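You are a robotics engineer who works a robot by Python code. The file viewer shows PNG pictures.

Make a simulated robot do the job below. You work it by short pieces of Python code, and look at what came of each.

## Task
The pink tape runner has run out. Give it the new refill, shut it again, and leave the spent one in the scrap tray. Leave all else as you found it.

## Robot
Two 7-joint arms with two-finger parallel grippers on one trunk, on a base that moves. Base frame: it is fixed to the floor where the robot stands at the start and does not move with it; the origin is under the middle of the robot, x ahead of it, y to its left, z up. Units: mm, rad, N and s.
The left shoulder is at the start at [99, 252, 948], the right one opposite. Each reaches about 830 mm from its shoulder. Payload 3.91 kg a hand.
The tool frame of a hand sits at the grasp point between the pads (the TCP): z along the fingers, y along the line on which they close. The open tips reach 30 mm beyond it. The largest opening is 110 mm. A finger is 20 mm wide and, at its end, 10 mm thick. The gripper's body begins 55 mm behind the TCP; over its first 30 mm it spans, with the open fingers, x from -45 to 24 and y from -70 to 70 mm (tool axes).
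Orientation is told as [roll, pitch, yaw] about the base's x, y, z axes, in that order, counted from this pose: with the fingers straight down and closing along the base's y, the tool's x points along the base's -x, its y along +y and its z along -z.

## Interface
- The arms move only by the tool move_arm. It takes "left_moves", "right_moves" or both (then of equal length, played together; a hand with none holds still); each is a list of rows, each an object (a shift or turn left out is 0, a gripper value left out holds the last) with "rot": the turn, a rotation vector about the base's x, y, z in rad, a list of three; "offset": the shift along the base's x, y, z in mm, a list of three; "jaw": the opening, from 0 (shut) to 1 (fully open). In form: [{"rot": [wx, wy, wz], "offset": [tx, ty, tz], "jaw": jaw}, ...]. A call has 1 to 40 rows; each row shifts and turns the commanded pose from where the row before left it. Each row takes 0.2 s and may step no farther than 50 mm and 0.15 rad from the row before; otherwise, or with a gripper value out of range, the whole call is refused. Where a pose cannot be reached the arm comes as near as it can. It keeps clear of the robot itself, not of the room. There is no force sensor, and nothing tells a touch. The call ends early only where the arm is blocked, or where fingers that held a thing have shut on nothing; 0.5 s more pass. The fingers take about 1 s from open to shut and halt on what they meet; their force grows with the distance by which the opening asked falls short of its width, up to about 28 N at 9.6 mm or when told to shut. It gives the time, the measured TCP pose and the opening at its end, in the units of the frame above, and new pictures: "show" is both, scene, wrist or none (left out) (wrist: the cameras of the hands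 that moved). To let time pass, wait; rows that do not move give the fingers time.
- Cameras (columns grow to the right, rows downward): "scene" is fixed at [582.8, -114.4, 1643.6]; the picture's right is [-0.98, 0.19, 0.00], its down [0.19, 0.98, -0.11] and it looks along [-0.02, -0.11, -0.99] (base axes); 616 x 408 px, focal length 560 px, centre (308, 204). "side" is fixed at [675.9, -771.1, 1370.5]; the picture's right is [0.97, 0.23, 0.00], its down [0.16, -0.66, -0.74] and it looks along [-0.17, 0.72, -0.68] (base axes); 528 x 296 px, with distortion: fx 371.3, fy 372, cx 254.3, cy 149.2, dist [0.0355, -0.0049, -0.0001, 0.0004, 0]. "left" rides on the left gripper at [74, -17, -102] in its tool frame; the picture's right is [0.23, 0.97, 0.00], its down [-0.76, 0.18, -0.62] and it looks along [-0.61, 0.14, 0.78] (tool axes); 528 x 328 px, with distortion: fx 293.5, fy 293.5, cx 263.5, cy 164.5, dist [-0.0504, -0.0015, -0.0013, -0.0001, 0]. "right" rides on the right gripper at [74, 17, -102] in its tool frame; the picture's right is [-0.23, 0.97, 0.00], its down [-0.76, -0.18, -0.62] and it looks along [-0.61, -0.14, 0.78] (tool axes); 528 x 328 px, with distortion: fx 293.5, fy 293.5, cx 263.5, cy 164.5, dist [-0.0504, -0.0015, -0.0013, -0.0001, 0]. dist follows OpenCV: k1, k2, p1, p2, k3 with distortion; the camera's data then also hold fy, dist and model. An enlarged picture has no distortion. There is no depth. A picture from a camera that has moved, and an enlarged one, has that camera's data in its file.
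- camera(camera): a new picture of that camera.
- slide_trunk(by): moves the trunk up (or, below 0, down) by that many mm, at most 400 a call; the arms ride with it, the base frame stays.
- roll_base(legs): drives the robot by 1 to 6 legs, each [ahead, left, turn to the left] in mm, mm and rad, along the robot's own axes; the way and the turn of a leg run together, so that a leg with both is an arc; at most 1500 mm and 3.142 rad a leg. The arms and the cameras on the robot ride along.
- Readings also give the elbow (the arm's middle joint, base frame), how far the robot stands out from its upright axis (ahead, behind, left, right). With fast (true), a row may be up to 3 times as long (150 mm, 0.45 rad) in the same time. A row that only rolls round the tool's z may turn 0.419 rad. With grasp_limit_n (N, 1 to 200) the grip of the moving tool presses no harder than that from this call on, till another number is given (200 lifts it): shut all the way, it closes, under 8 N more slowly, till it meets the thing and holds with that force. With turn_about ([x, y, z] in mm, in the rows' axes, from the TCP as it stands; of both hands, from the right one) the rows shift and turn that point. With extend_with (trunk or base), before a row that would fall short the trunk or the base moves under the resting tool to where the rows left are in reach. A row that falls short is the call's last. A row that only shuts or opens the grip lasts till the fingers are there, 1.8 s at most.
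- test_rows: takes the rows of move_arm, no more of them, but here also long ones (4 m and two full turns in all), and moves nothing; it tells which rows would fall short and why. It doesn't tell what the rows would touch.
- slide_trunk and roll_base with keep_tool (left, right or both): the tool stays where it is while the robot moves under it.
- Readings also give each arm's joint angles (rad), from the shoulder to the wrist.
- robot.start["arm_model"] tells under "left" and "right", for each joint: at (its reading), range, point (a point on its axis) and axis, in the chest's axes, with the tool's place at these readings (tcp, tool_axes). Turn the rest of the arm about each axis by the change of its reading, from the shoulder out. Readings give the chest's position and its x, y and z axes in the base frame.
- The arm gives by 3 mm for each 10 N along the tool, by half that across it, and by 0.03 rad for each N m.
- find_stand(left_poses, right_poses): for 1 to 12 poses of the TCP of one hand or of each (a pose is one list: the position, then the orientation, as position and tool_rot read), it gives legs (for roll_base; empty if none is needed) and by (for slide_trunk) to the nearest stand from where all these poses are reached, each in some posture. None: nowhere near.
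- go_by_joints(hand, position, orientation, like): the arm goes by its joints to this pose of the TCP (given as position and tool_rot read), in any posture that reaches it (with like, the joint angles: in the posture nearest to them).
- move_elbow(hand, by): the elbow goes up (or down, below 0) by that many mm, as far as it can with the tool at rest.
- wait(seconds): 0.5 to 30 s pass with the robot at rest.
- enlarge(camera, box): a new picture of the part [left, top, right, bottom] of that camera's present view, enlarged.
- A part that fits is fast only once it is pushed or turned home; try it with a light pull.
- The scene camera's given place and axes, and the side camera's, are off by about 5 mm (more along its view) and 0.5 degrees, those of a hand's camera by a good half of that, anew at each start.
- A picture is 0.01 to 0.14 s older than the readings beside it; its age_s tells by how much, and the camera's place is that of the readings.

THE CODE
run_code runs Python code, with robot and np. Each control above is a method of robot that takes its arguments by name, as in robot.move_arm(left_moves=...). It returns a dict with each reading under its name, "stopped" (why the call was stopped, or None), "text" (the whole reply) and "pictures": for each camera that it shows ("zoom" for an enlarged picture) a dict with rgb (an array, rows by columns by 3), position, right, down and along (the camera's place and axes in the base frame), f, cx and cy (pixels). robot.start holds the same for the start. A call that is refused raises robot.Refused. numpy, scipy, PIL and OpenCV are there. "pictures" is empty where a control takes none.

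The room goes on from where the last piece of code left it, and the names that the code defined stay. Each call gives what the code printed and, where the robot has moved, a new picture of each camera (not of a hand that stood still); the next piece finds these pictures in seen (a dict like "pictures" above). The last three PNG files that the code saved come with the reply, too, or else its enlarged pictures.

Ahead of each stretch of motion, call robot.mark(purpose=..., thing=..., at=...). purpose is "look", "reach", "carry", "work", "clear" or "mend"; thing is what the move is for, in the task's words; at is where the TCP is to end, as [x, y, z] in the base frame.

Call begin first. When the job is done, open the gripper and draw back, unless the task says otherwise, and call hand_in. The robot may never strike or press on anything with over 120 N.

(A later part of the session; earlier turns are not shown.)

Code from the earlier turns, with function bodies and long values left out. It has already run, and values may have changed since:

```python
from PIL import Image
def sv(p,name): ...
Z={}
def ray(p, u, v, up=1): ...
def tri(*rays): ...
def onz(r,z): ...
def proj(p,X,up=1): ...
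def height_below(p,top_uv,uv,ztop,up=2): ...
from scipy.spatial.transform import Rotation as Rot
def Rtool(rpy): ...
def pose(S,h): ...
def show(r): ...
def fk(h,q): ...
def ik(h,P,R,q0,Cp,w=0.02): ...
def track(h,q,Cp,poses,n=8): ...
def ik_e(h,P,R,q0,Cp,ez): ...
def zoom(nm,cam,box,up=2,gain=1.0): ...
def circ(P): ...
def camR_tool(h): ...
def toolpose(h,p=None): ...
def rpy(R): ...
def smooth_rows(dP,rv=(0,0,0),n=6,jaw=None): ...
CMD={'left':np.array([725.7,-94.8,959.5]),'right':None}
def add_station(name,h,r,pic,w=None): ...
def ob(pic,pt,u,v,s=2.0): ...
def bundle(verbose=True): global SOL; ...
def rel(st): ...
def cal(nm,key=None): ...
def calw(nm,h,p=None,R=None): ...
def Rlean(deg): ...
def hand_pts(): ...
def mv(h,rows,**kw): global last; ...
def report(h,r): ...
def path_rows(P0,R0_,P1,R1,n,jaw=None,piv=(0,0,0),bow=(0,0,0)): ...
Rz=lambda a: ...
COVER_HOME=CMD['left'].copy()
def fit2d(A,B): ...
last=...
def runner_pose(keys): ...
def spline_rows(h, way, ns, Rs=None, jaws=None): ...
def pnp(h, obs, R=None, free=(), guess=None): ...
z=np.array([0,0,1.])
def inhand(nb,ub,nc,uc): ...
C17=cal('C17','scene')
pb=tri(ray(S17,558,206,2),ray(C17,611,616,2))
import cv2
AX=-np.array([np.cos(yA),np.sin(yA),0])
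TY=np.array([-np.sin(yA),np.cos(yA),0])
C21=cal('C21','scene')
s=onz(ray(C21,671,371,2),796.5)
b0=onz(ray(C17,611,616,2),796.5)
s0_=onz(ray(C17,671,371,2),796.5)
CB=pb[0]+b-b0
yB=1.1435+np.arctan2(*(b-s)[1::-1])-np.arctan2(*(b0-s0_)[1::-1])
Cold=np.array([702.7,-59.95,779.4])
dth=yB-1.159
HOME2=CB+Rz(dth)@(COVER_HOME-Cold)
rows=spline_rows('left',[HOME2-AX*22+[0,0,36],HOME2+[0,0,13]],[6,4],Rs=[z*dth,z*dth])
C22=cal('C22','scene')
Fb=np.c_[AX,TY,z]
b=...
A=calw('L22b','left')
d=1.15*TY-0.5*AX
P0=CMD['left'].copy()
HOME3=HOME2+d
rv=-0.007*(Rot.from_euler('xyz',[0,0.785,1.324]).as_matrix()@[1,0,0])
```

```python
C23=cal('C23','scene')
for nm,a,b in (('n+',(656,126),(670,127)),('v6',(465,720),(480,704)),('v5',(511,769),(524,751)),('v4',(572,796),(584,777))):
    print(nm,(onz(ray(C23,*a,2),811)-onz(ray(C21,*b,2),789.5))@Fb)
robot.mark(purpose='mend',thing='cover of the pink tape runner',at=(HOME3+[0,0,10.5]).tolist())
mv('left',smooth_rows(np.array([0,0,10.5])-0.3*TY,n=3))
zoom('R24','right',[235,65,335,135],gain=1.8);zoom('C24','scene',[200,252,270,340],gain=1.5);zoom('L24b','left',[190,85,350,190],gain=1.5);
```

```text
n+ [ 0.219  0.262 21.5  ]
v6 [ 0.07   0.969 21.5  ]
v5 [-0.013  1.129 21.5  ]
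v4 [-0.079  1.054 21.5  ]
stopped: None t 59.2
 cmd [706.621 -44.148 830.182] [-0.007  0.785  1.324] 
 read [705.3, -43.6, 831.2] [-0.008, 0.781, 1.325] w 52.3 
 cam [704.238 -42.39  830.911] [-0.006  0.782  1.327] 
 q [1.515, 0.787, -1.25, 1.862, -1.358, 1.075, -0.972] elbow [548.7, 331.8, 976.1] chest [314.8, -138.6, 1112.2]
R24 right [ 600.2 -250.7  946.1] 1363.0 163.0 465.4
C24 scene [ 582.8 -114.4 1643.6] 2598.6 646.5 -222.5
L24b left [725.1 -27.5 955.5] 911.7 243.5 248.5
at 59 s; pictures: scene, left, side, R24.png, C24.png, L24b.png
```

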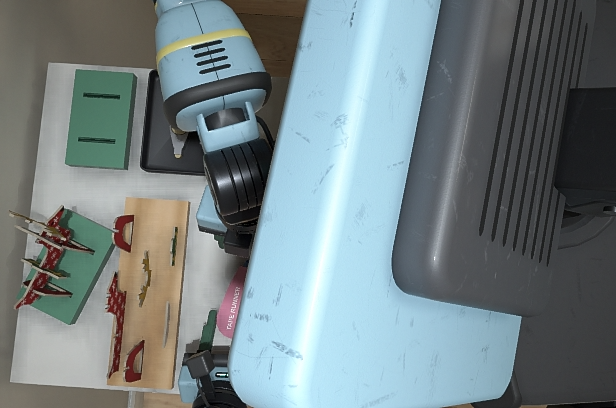

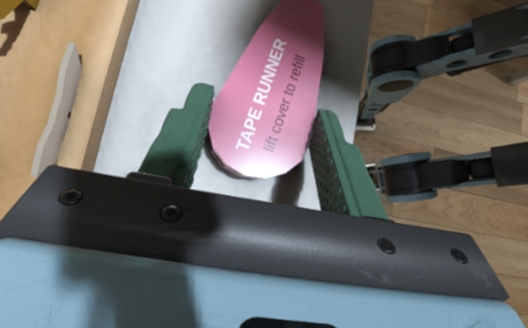

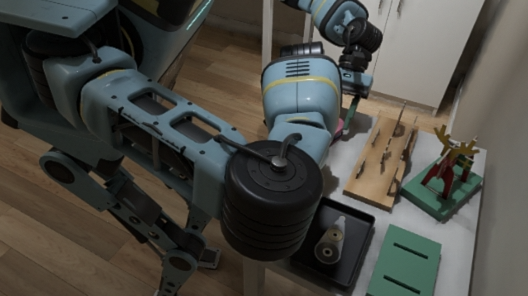

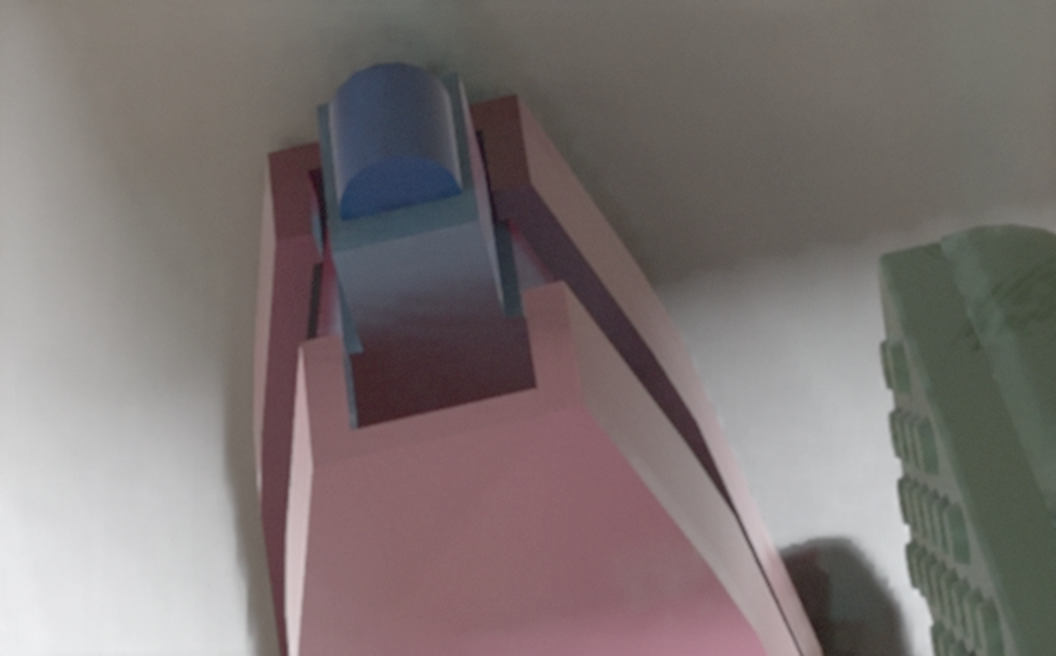

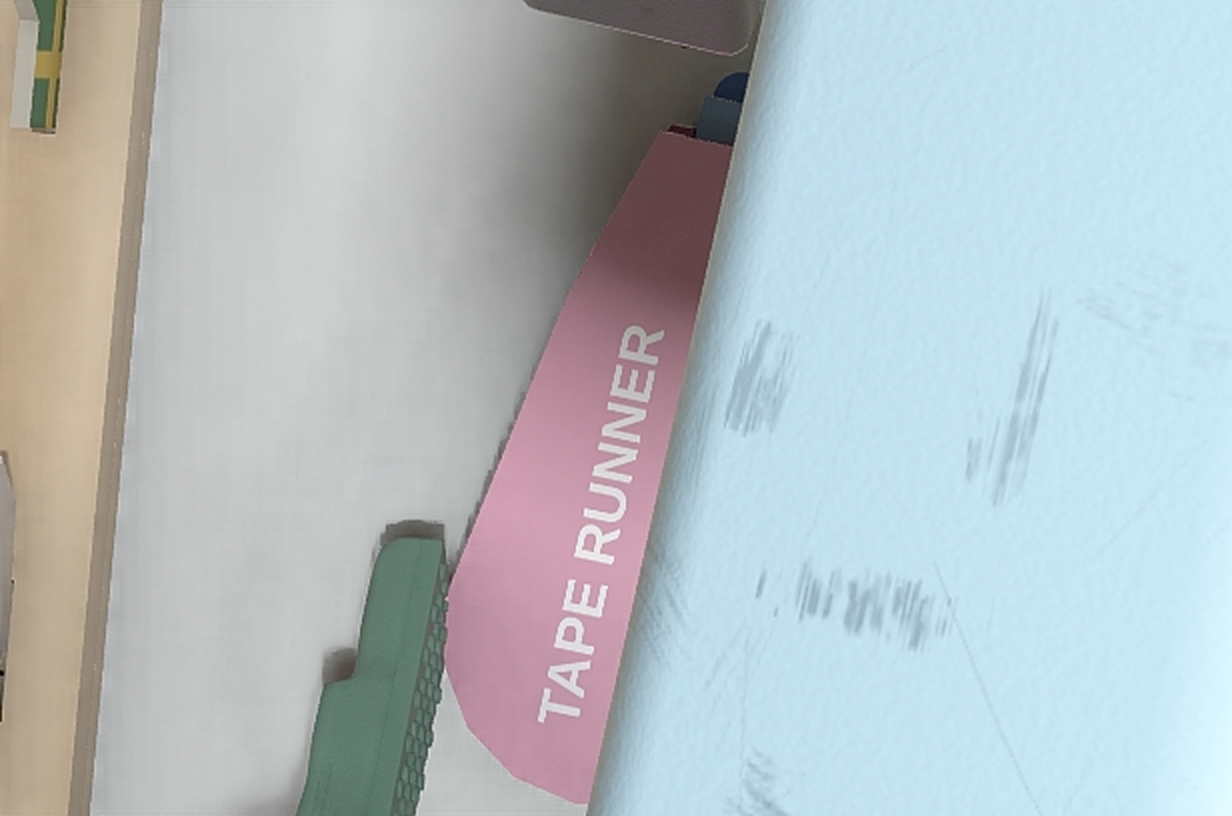

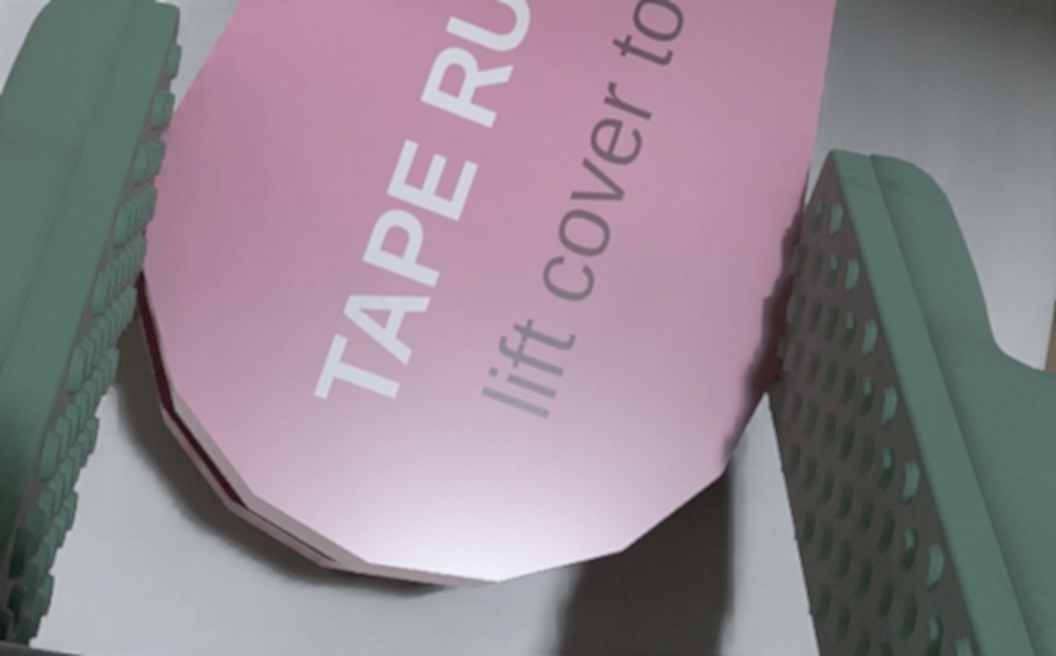

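```python
C24=cal('C24','scene');zc=813.0
for nm,a,b in (('n+',(661,131),(670,125)),('v6',(467,727),(480,702)),('v5',(513,775),(524,749)),('v4',(574,802),(584,775))):
    print(nm,(onz(ray(C24,*a,2),zc)-onz(ray(C21,*b,2),789.5))@Fb)
def offs(A,sets,zc):
    for nm,l in sets:
        q=np.array([(onz(ray(A,*uv,2),zz)-CB)@Fb for uv,zz in zip(l,(779.4,789.5,zc-12.8,zc))]);print(nm,q[:,:2].tolist().__repr__() and np.round(q[:,:2],2).tolist(),'offset',(q[2]+q[3]-q[0]-q[1])[:2]/2)
offs(calw('R24','right'),(('+',[(268,153),(275,242),(302,342),(313,467)]),('-',[(517,94),(529,184),(567,281),(582,405)])),zc)
offs(calw('L24b','left'),(('v4',[(323,570),(327,563),(352,574),(367,563)]),('v5',[(229,512),(235,505),(245,512),(254,494)])),zc)
```

```text
n+ [-0.635  1.536 23.5  ]
v6 [-0.93   1.863 23.5  ]
v5 [-0.847  1.963 23.5  ]
v4 [-0.908  1.861 23.5  ]
+ [[75.39, -13.27], [75.43, -13.3], [74.99, -11.95], [75.19, -11.92]] offset [-0.322  1.345]
- [[75.49, 6.9], [75.45, 6.73], [75.23, 8.37], [75.65, 8.01]] offset [-0.033  1.379]
v4 [[-27.02, 2.31], [-27.02, 1.99], [-27.98, 3.88], [-27.71, 3.94]] offset [-0.823  1.758]
v5 [[-24.95, -8.2], [-25.0, -7.76], [-26.22, -6.59], [-25.75, -6.34]] offset [-1.007  1.511]
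at 59 s; pictures: none, as the robot has not moved
```

```python
mv('left',smooth_rows(-1.6*TY+0.75*AX+np.array([0,0,-0.3]),n=2))
zoom('R25','right',[235,65,335,135],gain=1.8);zoom('C25','scene',[200,252,270,340],gain=1.5);zoom('L25b','left',[190,85,350,190],gain=1.5)
def shift(n0,n1,box):
    a=cv2.cvtColor(Z[n0]['rgb'],cv2.COLOR_RGB2GRAY).astype(np.float32);b=cv2.cvtColor(Z[n1]['rgb'],cv2.COLOR_RGB2GRAY).astype(np.float32)
    a=cv2.resize(a,None,fx=4,fy=4,interpolation=cv2.INTER_CUBIC);b=cv2.resize(b,None,fx=4,fy=4,interpolation=cv2.INTER_CUBIC)
    l,t,r_,bt=[2*v for v in box];m=70
    res=cv2.matchTemplate(b[t-m:bt+m,l-m:r_+m],a[t:bt,l:r_],cv2.TM_CCOEFF_NORMED);_,mx,_,loc=cv2.minMaxLoc(res)
    return (np.array(loc)-m)/2,mx
def cover_move(n1,z1,n0='C24',z0=813.0):
    for box in ((530,640,600,730),(605,320,670,400)):
        s,mx=shift(n0,n1,box);c=np.array([(box[0]+box[2])/2,(box[1]+box[3])/2])
        print(round(mx,2),(onz(ray(C24,*(c+s),2),z1)-onz(ray(C24,*c,2),z0))@Fb)
cover_move('C25',812.6)
```

```text
stopped: None t 59.8
 cmd [707.768 -45.492 829.882] [-0.007  0.785  1.324] 
 read [706.2, -45.7, 831.9] [-0.009, 0.784, 1.323] w 52.3 
 cam [705.547 -44.945 830.521] [-0.006  0.782  1.325] 
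 q [1.517, 0.778, -1.25, 1.855, -1.36, 1.075, -0.97] elbow [549.1, 326.6, 971.6] chest [314.8, -138.5, 1112.3]
R25 right [ 600.2 -250.7  946. ] 1363.0 163.0 465.4
C25 scene [ 582.8 -114.4 1643.6] 2598.6 646.5 -222.5
L25b left [726.5 -30.1 955.1] 911.7 243.5 248.5
0.97 [ 1.531 -2.132 -0.4  ]
0.99 [ 1.598 -2.069 -0.4  ]
at 60 s; pictures: scene, side, R25.png, C25.png, L25b.png
```

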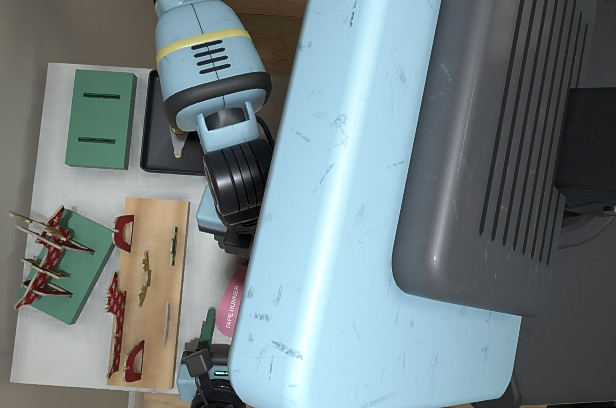

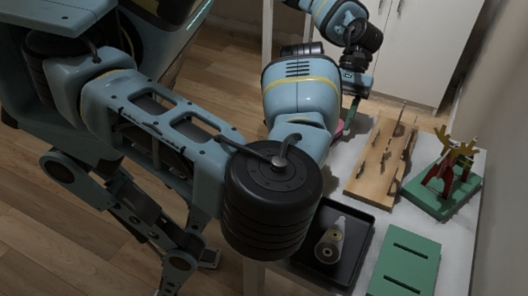

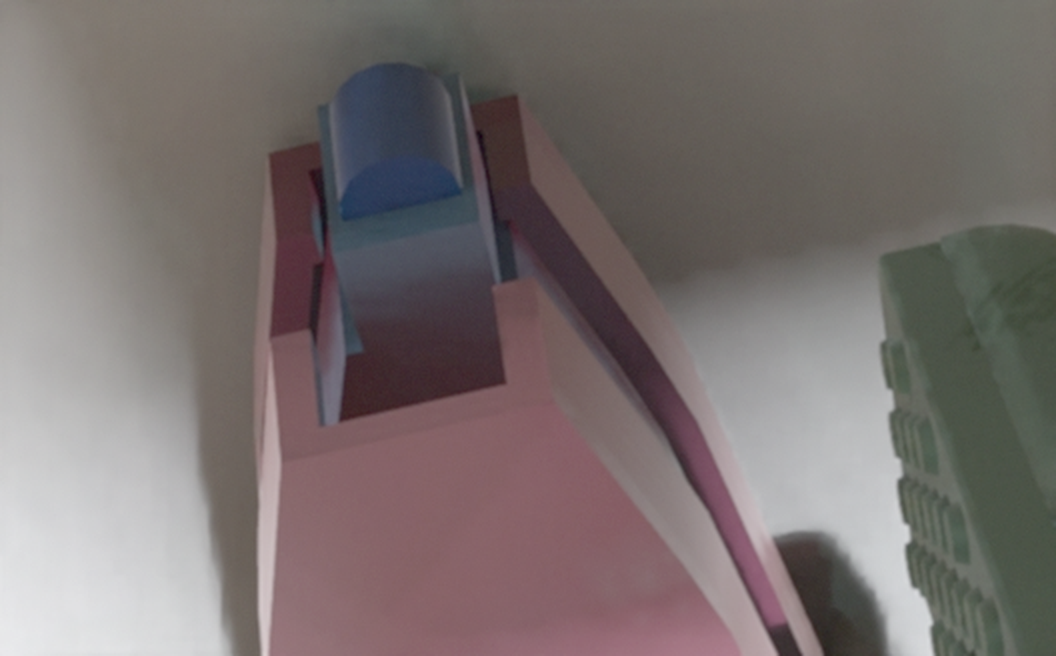

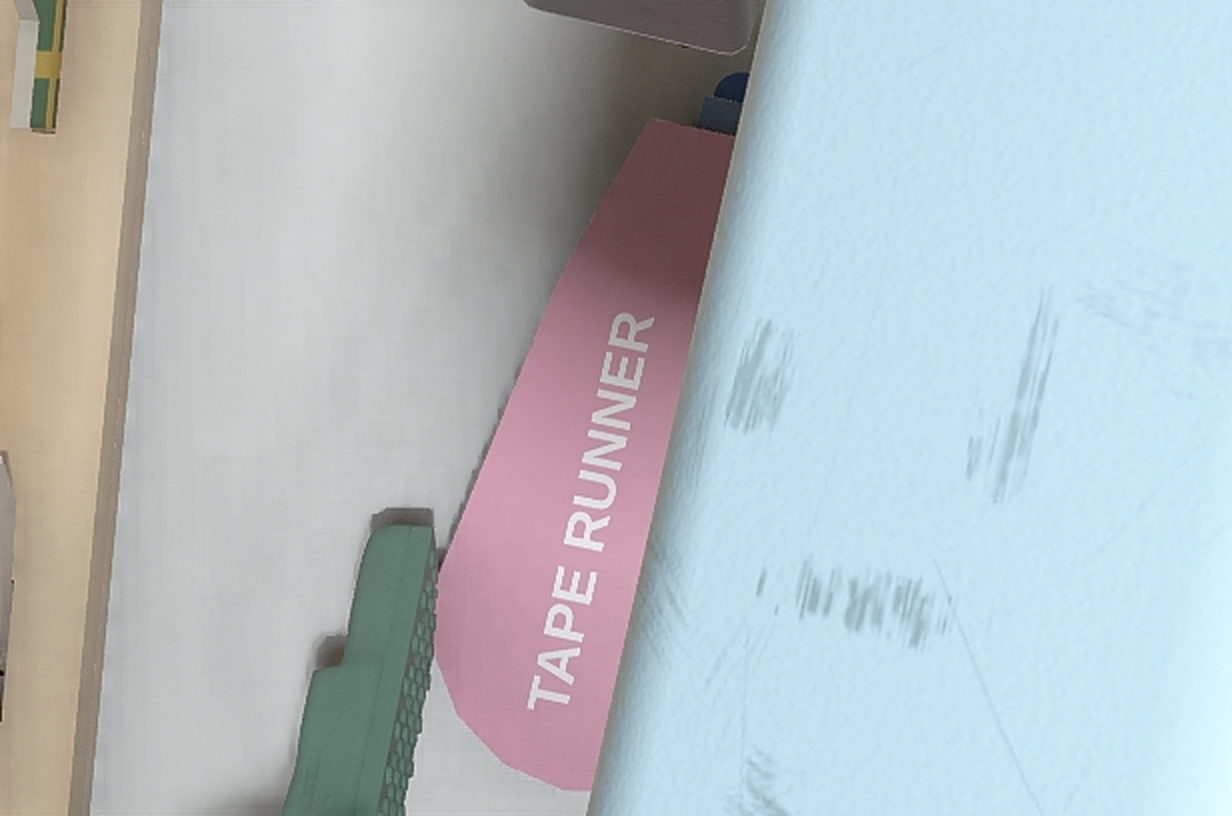

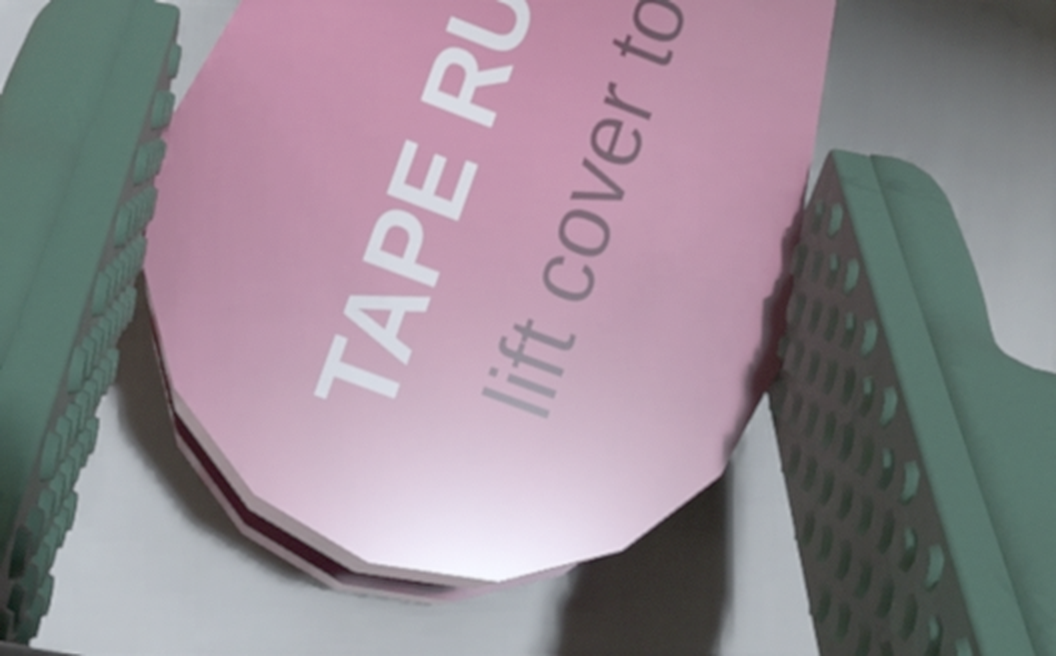

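```python
robot.mark(purpose='carry',thing='cover of the pink tape runner',at=[707.8,-45.2,819.7])
mv('left',smooth_rows(0.2*TY-0.35*AX+np.array([0,0,-3.6]),n=3))
zoom('R26','right',[235,65,335,135],gain=1.8);zoom('C26','scene',[200,252,270,340],gain=1.5);zoom('L26b','left',[190,85,350,190],gain=1.5)
cover_move('C26',809.2)
```

```text
stopped: None t 60.6
 cmd [707.731 -45.09  826.282] [-0.007  0.785  1.324] 
 read [707.4, -44.8, 829.0] [-0.009, 0.79, 1.324] w 52.3 
 cam [706.863 -43.622 828.352] [-0.008  0.79   1.327] 
 q [1.51, 0.778, -1.246, 1.85, -1.354, 1.072, -0.983] elbow [547.5, 329.6, 968.7] chest [314.7, -138.5, 1112.3]
R26 right [ 600.1 -250.7  946. ] 1363.0 163.0 465.4
C26 scene [ 582.8 -114.4 1643.6] 2598.6 646.5 -222.5
L26b left [727.8 -27.7 952.8] 911.7 243.5 248.5
0.98 [ 0.57  -3.037 -3.8  ]
0.98 [ 0.671 -3.021 -3.8  ]
at 61 s; pictures: scene, side, R26.png, C26.png, L26b.png
```

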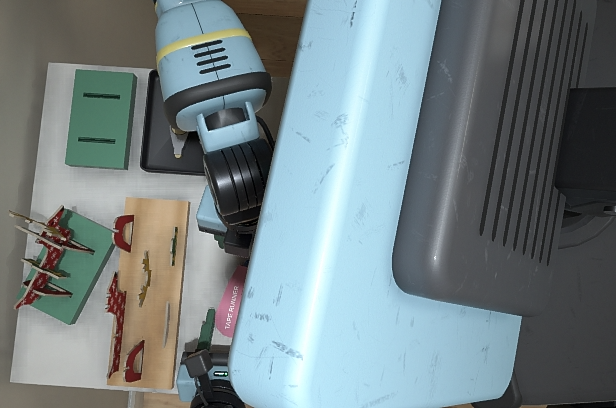

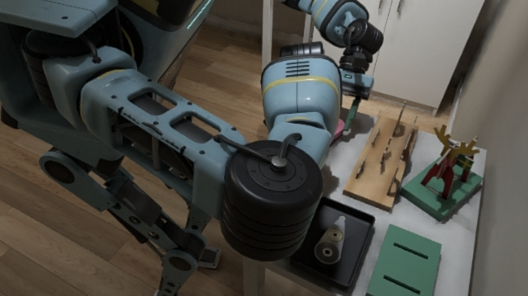

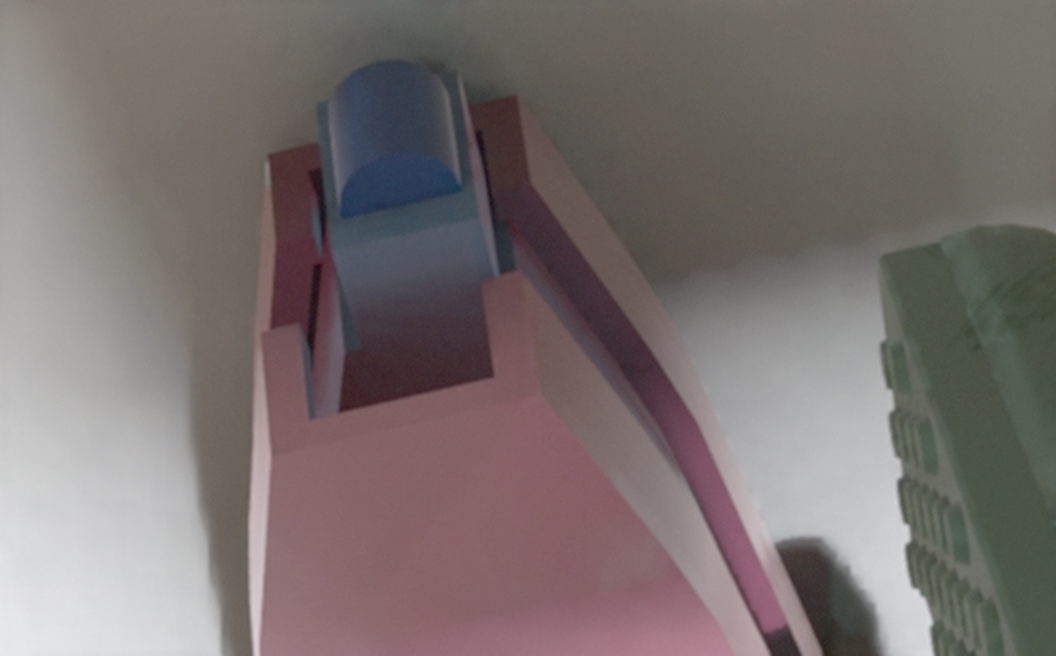

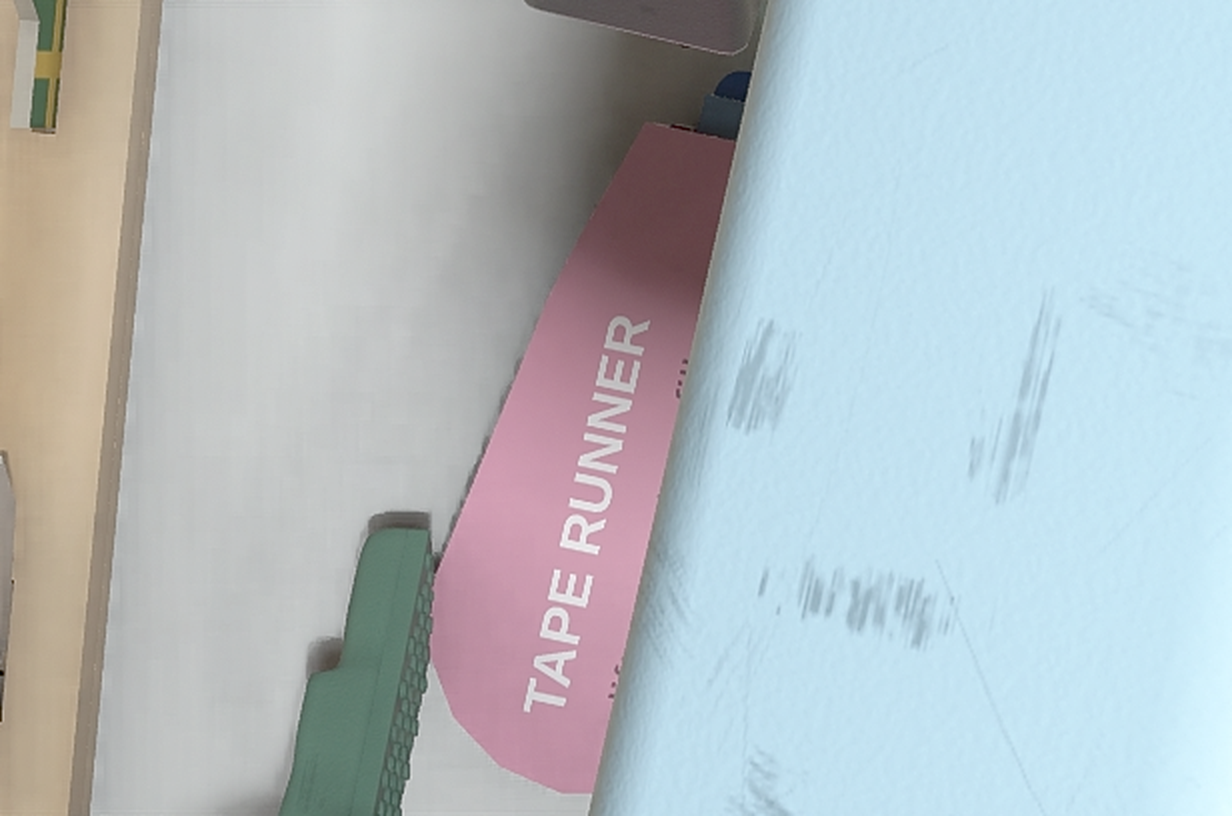

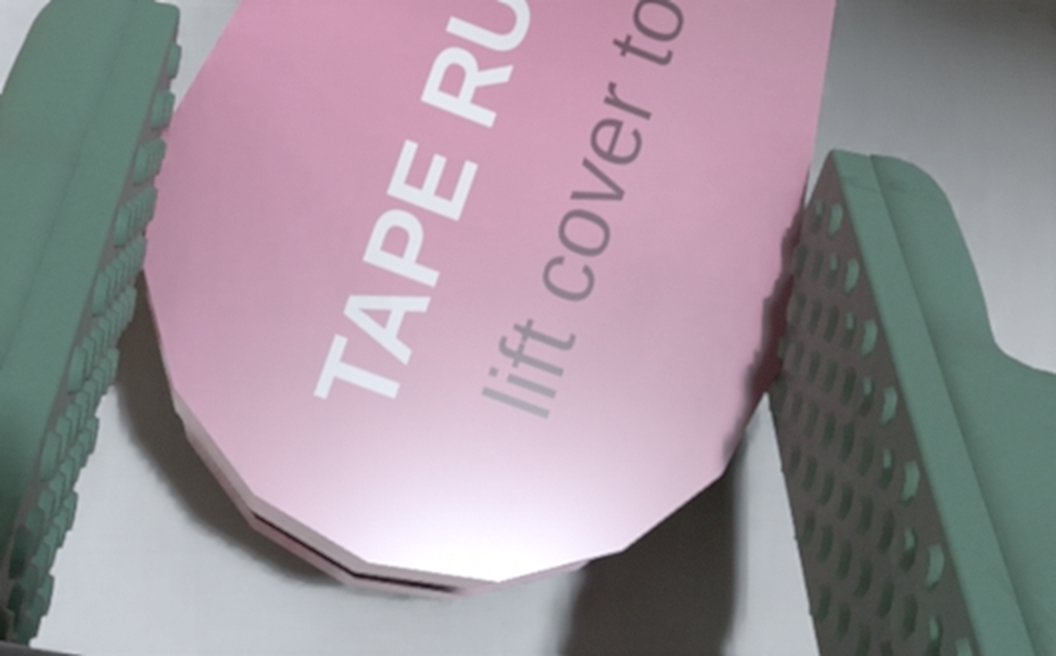

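```python
robot.mark(purpose='mend',thing='cover of the pink tape runner',at=[706.8,-44.6,827.5])
mv('left',[{'offset':(0.4*TY+[0,0,1.3]).tolist()},{'offset':(0.7*TY).tolist()}])
zoom('R27','right',[235,65,335,135],gain=1.8);zoom('C27','scene',[200,252,270,340],gain=1.5);zoom('L27b','left',[190,85,350,190],gain=1.5)
cover_move('C27',811)
```

```text
stopped: None t 61.1
 cmd [706.729 -44.636 827.582] [-0.007  0.785  1.324] 
 read [706.0, -45.0, 829.0] [-0.009, 0.788, 1.326] w 52.3 
 cam [706.51  -42.781 829.06 ] [-0.006  0.79   1.328] 
 q [1.51, 0.78, -1.248, 1.854, -1.356, 1.07, -0.979] elbow [541.3, 330.4, 969.5] chest [314.7, -138.5, 1112.3]
R27 right [ 600.1 -250.7  945.9] 1363.0 163.0 465.4
C27 scene [ 582.8 -114.4 1643.6] 2598.6 646.5 -222.5
L27b left [727.6 -27.  953.5] 911.7 243.5 248.5
0.97 [ 0.924 -1.97  -2.   ]
1.0 [ 0.955 -2.12  -2.   ]
at 61 s; pictures: scene, side, R27.png, C27.png, L27b.png
```

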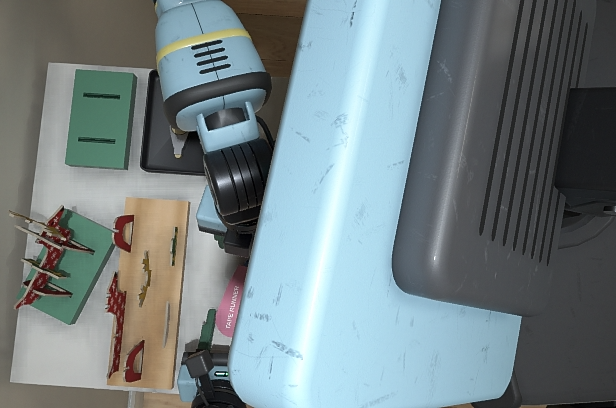

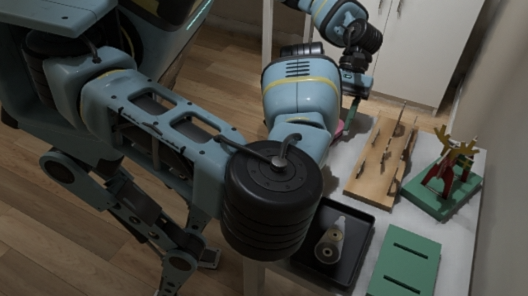

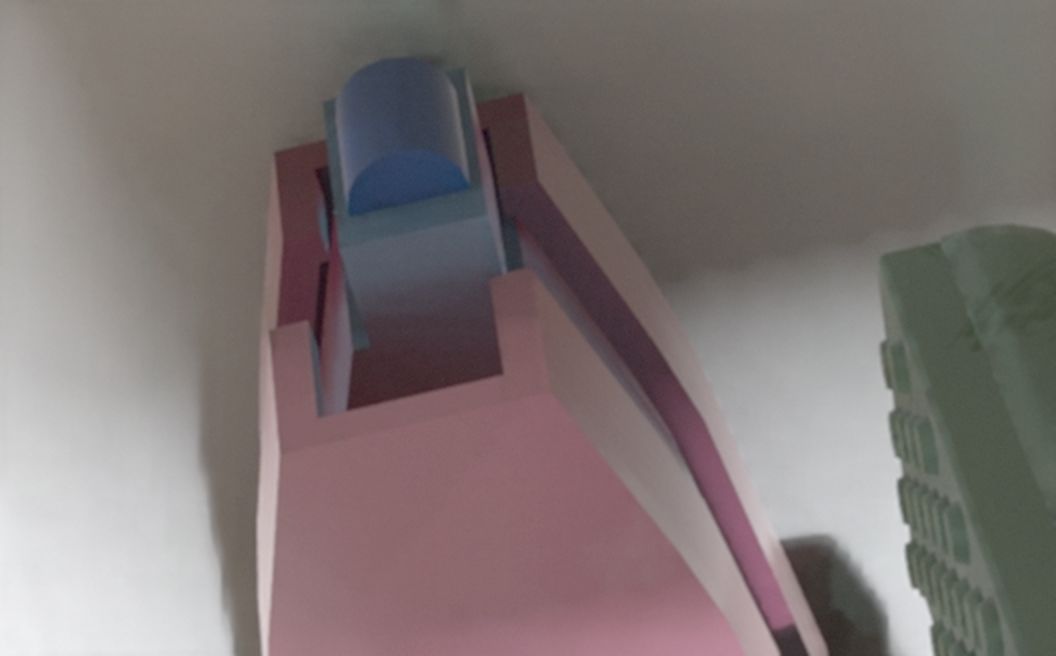

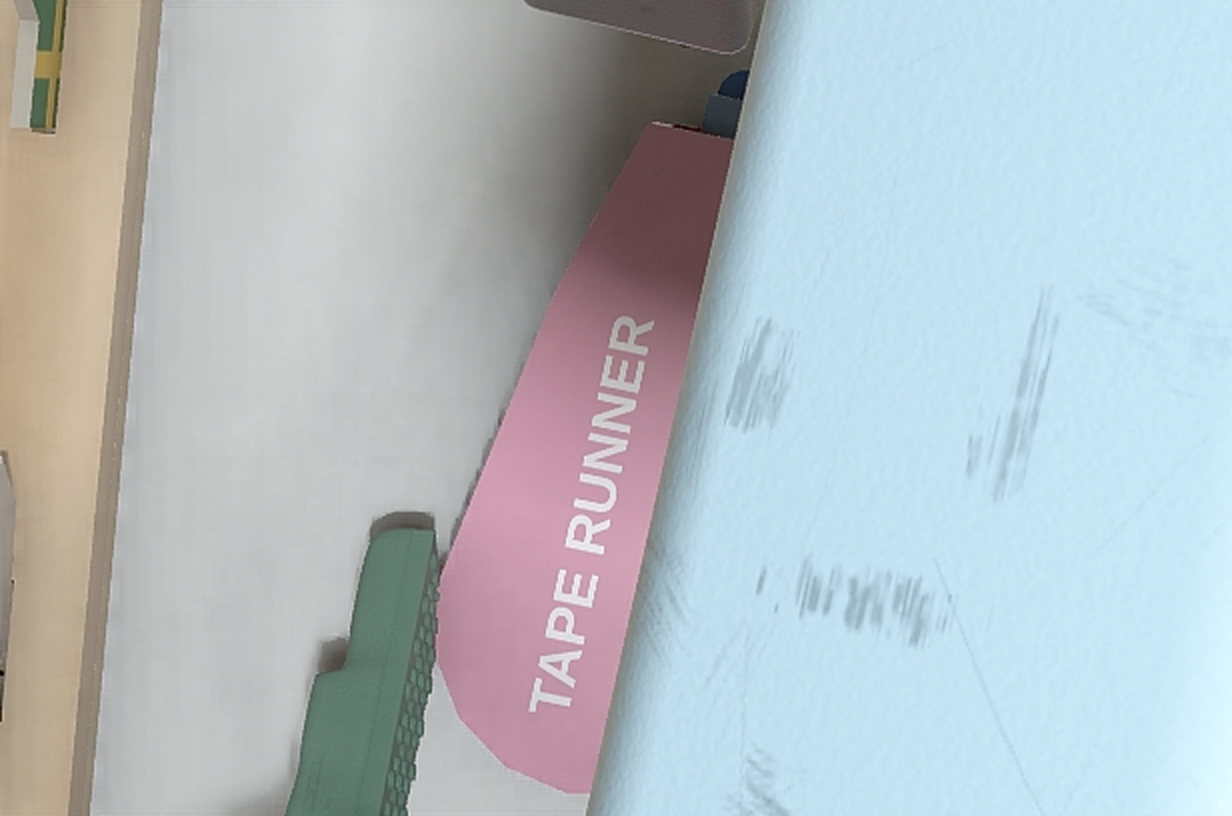

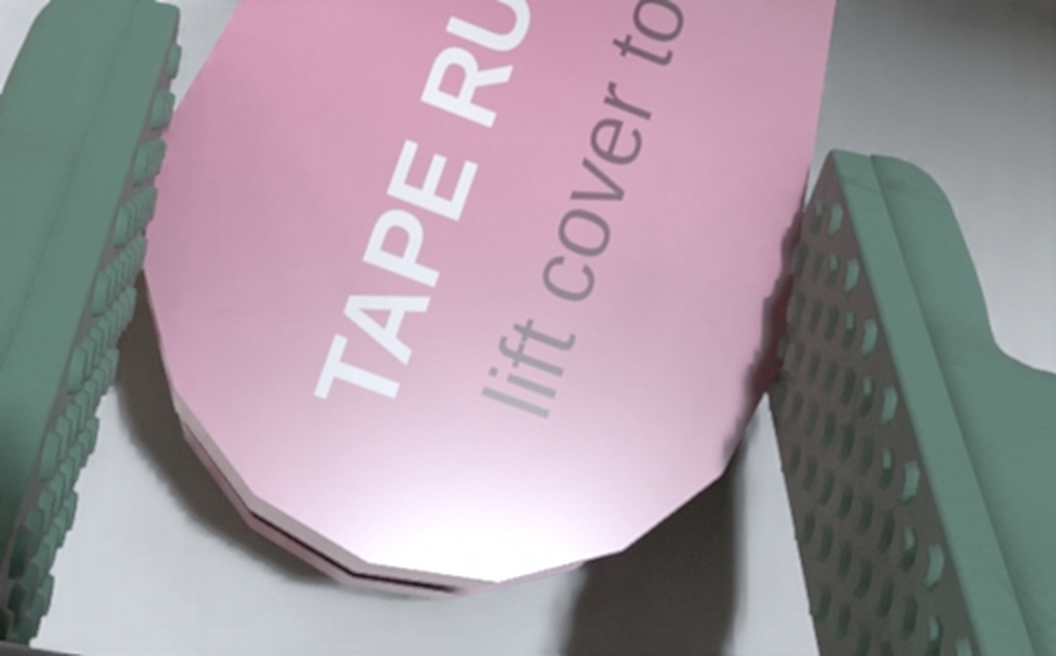

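```python
mv('left',[{'offset':[0,0,2.8]},{'offset':(0.3*TY+[0,0,1.2]).tolist(),'rot':[0,0,-0.002]},{'offset':(0.6*TY+[0,0,-0.8]).tolist(),'rot':[0,0,-0.003]},{'offset':[0,0,-1.5]}])
zoom('R28','right',[235,65,335,135],gain=1.8);zoom('C28','scene',[200,252,270,340],gain=1.5);zoom('L28b','left',[190,85,350,190],gain=1.5)
cover_move('C28',812)
```

```text
stopped: None t 62.2
 cmd [705.909 -44.264 829.282] [-0.007  0.785  1.319] 
 read [706.1, -44.8, 829.0] [-0.008, 0.783, 1.315] w 52.3 
 cam [704.185 -43.394 829.924] [-0.004  0.781  1.318] 
 q [1.515, 0.78, -1.248, 1.855, -1.356, 1.082, -0.981] elbow [548.5, 329.1, 970.4] chest [314.7, -138.5, 1112.3]
R28 right [ 600.2 -250.7  946. ] 1363.0 163.0 465.4
C28 scene [ 582.8 -114.4 1643.6] 2598.6 646.5 -222.5
L28b left [725.4 -28.9 954.5] 911.7 243.5 248.5
0.98 [ 0.757 -0.732 -1.   ]
0.99 [ 0.767 -0.314 -1.   ]
at 62 s; pictures: scene, side, R28.png, C28.png, L28b.png
```

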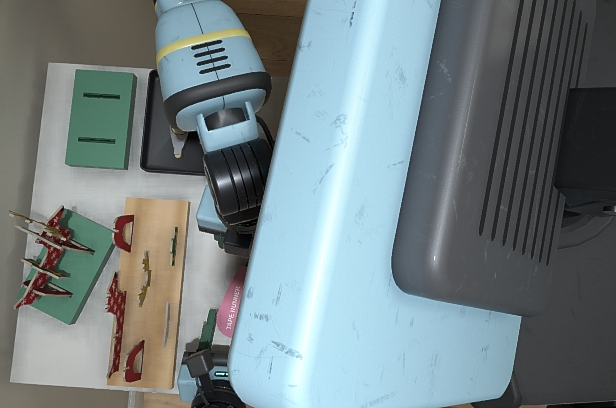

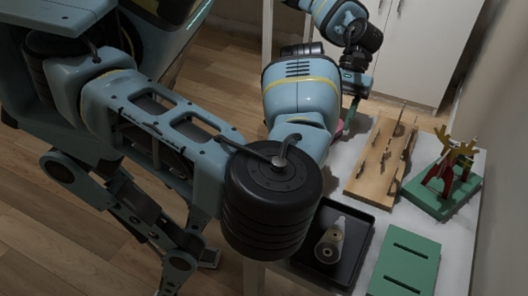

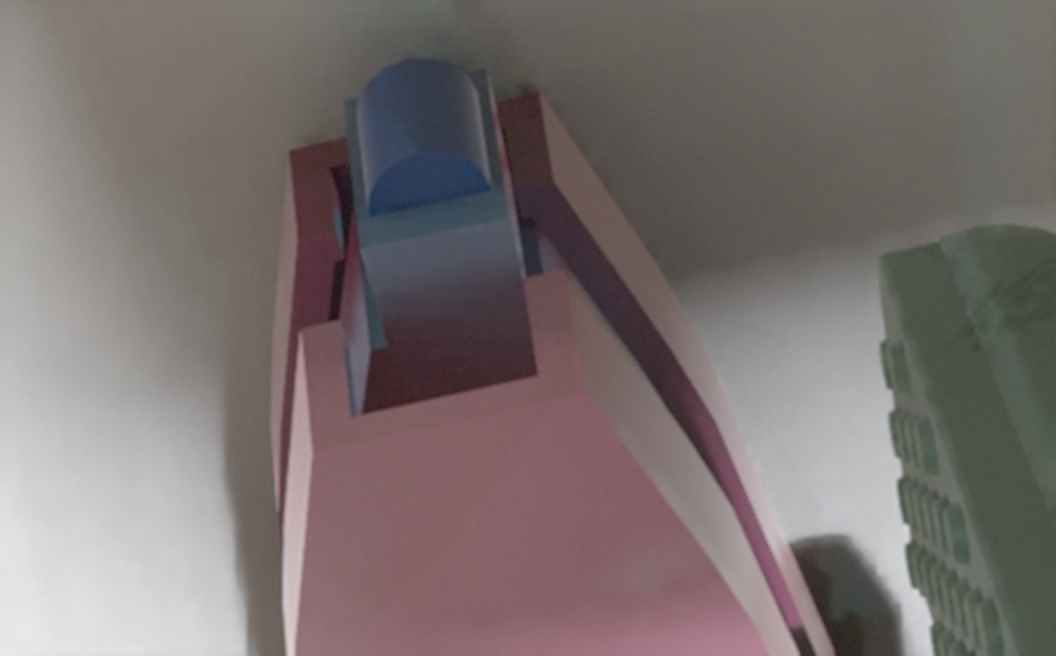

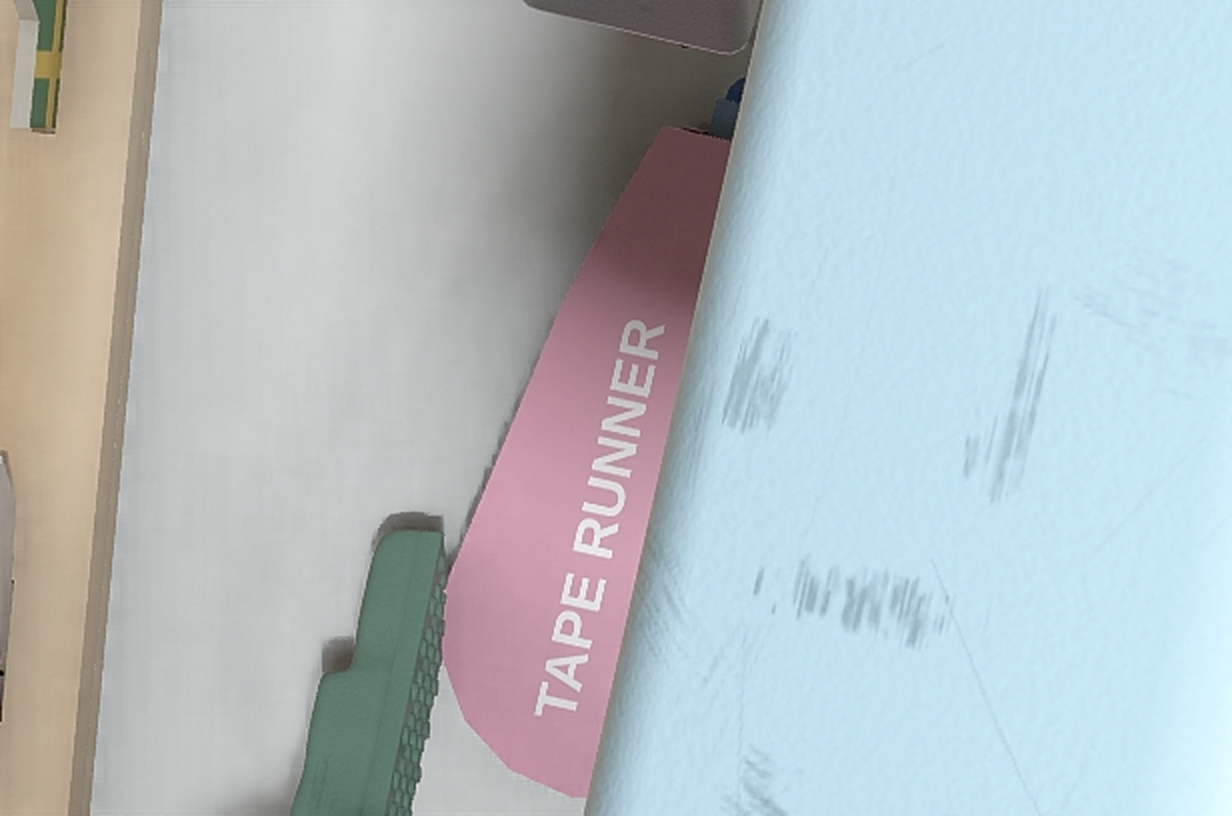

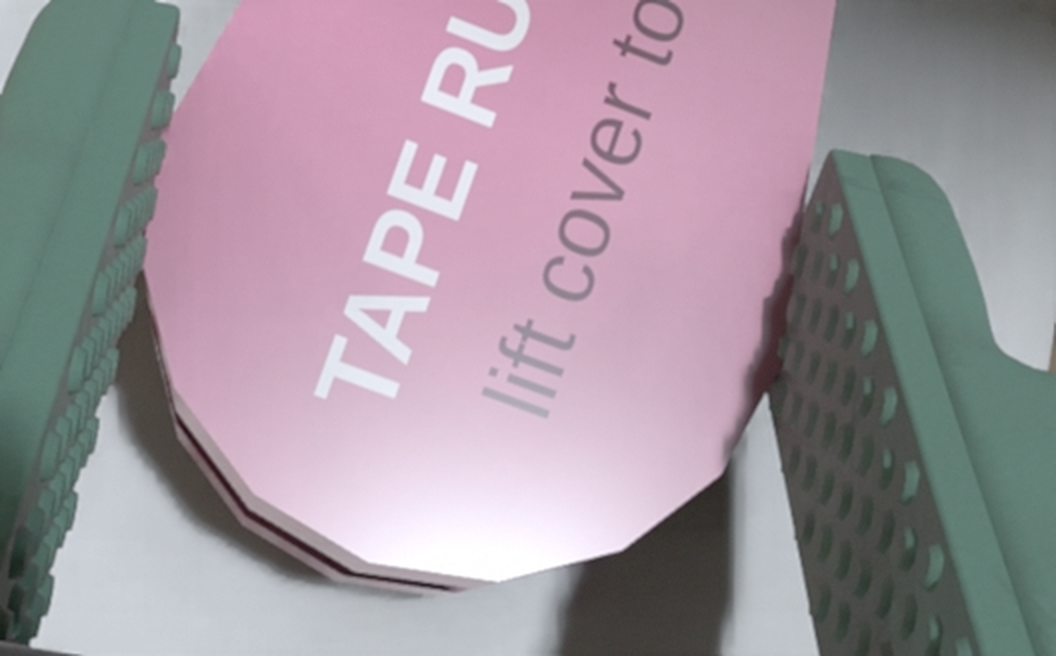

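```python
zc=812.1
A=calw('R28','right')
offs(A,(('+',[(290,151),(297,240),(302,331),(313,455)]),('-',[(540,92),(553,182),(567,270),(582,394)])),zc)
print('refill nose',[(onz(ray(A,*uv,2),798.7)-CB)@Fb for uv in [(362,247),(511,214),(387,347),(371,350)]],'slot',[(onz(ray(A,*uv,2),zc-12.8)-CB)@Fb for uv in [(340,321),(526,279)]])
im=Image.open('L28b.png').crop((150,400,550,640)).resize((1600,960),Image.LANCZOS);im.save('crop.png')
offs(calw('L28b','left'),(('v4',[(335,582),(338,575),(352,574),(367,563)]),('v5',[(242,524),(246,517),(245,512),(254,494)])),zc)
```

```text
+ [[75.22, -11.55], [75.27, -11.62], [75.36, -11.84], [75.62, -11.8]] offset [ 0.242 -0.238]
- [[75.29, 8.65], [75.25, 8.51], [75.57, 8.49], [75.95, 8.12]] offset [ 0.49  -0.276]
refill nose [array([81.694, -5.723, 19.3  ]), array([81.626,  5.388, 19.3  ]), array([71.208, -6.113, 19.3  ]), array([71.262, -7.358, 19.3  ])] slot [array([75.518, -8.857, 19.9  ]), array([75.585,  5.393, 19.9  ])]
v4 [[-26.84, 3.37], [-26.83, 2.86], [-27.04, 3.44], [-26.77, 3.47]] offset [-0.067  0.337]
v5 [[-24.64, -6.98], [-24.72, -6.82], [-25.17, -7.01], [-24.7, -6.78]] offset [-0.258  0.002]
at 62 s; pictures: crop.png
```

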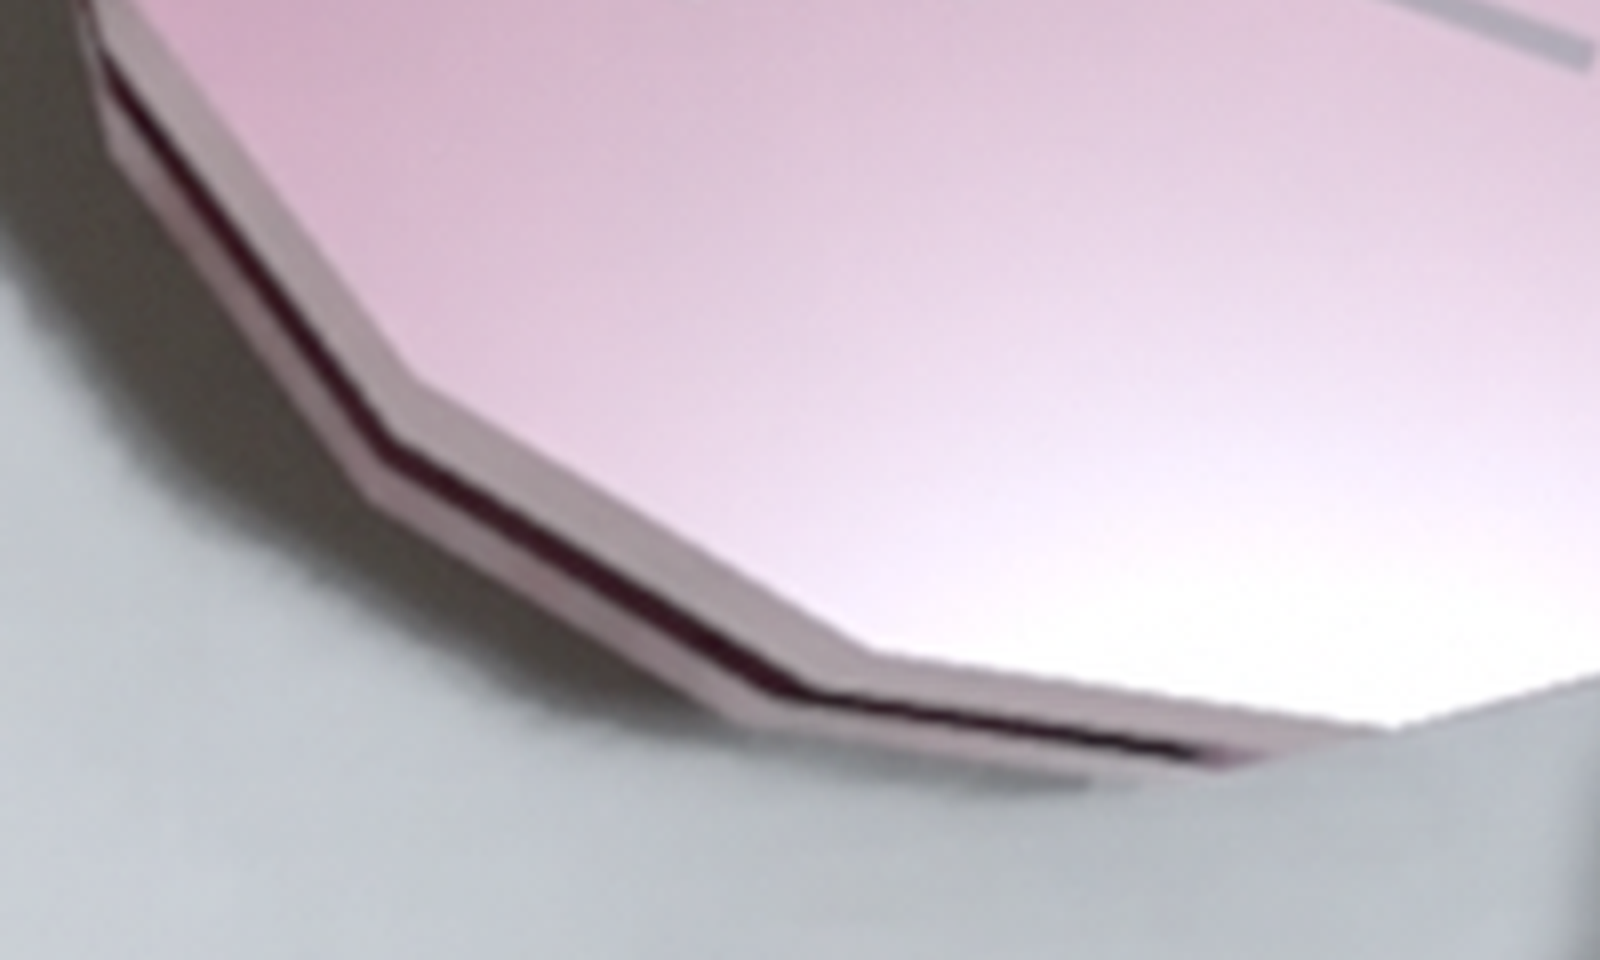

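```python
robot.mark(purpose='carry',thing='cover of the pink tape runner',at=[705.9,-44.3,819.7])
mv('left',[{'rot':[0,0,-0.010]},{'offset':[0,0,-0.7]},{'offset':[0,0,-1.3]},{'offset':[0,0,-1.3]}])
zoom('R29','right',[235,65,335,135],gain=1.8);zoom('C29','scene',[200,252,270,340],gain=1.5);zoom('L29b','left',[190,85,350,190],gain=1.5)
cover_move('C29',809)
```

```text
stopped: None t 63.3
 cmd [705.909 -44.264 825.982] [-0.007  0.785  1.309] 
 read [705.0, -45.6, 827.6] [-0.006, 0.782, 1.307] w 52.3 
 cam [704.669 -43.927 828.136] [-0.004  0.782  1.312] 
 q [1.51, 0.773, -1.25, 1.847, -1.356, 1.086, -0.993] elbow [548.5, 323.8, 968.3] chest [314.7, -138.5, 1112.3]
R29 right [ 600.2 -250.7  946. ] 1363.0 163.0 465.4
C29 scene [ 582.8 -114.4 1643.6] 2598.6 646.5 -222.5
L29b left [726.  -29.5 952.7] 911.7 243.5 248.5
0.97 [ 1.825 -0.934 -4.   ]
0.98 [ 1.842  0.023 -4.   ]
at 63 s; pictures: scene, left, side, R29.png, C29.png, L29b.png
```

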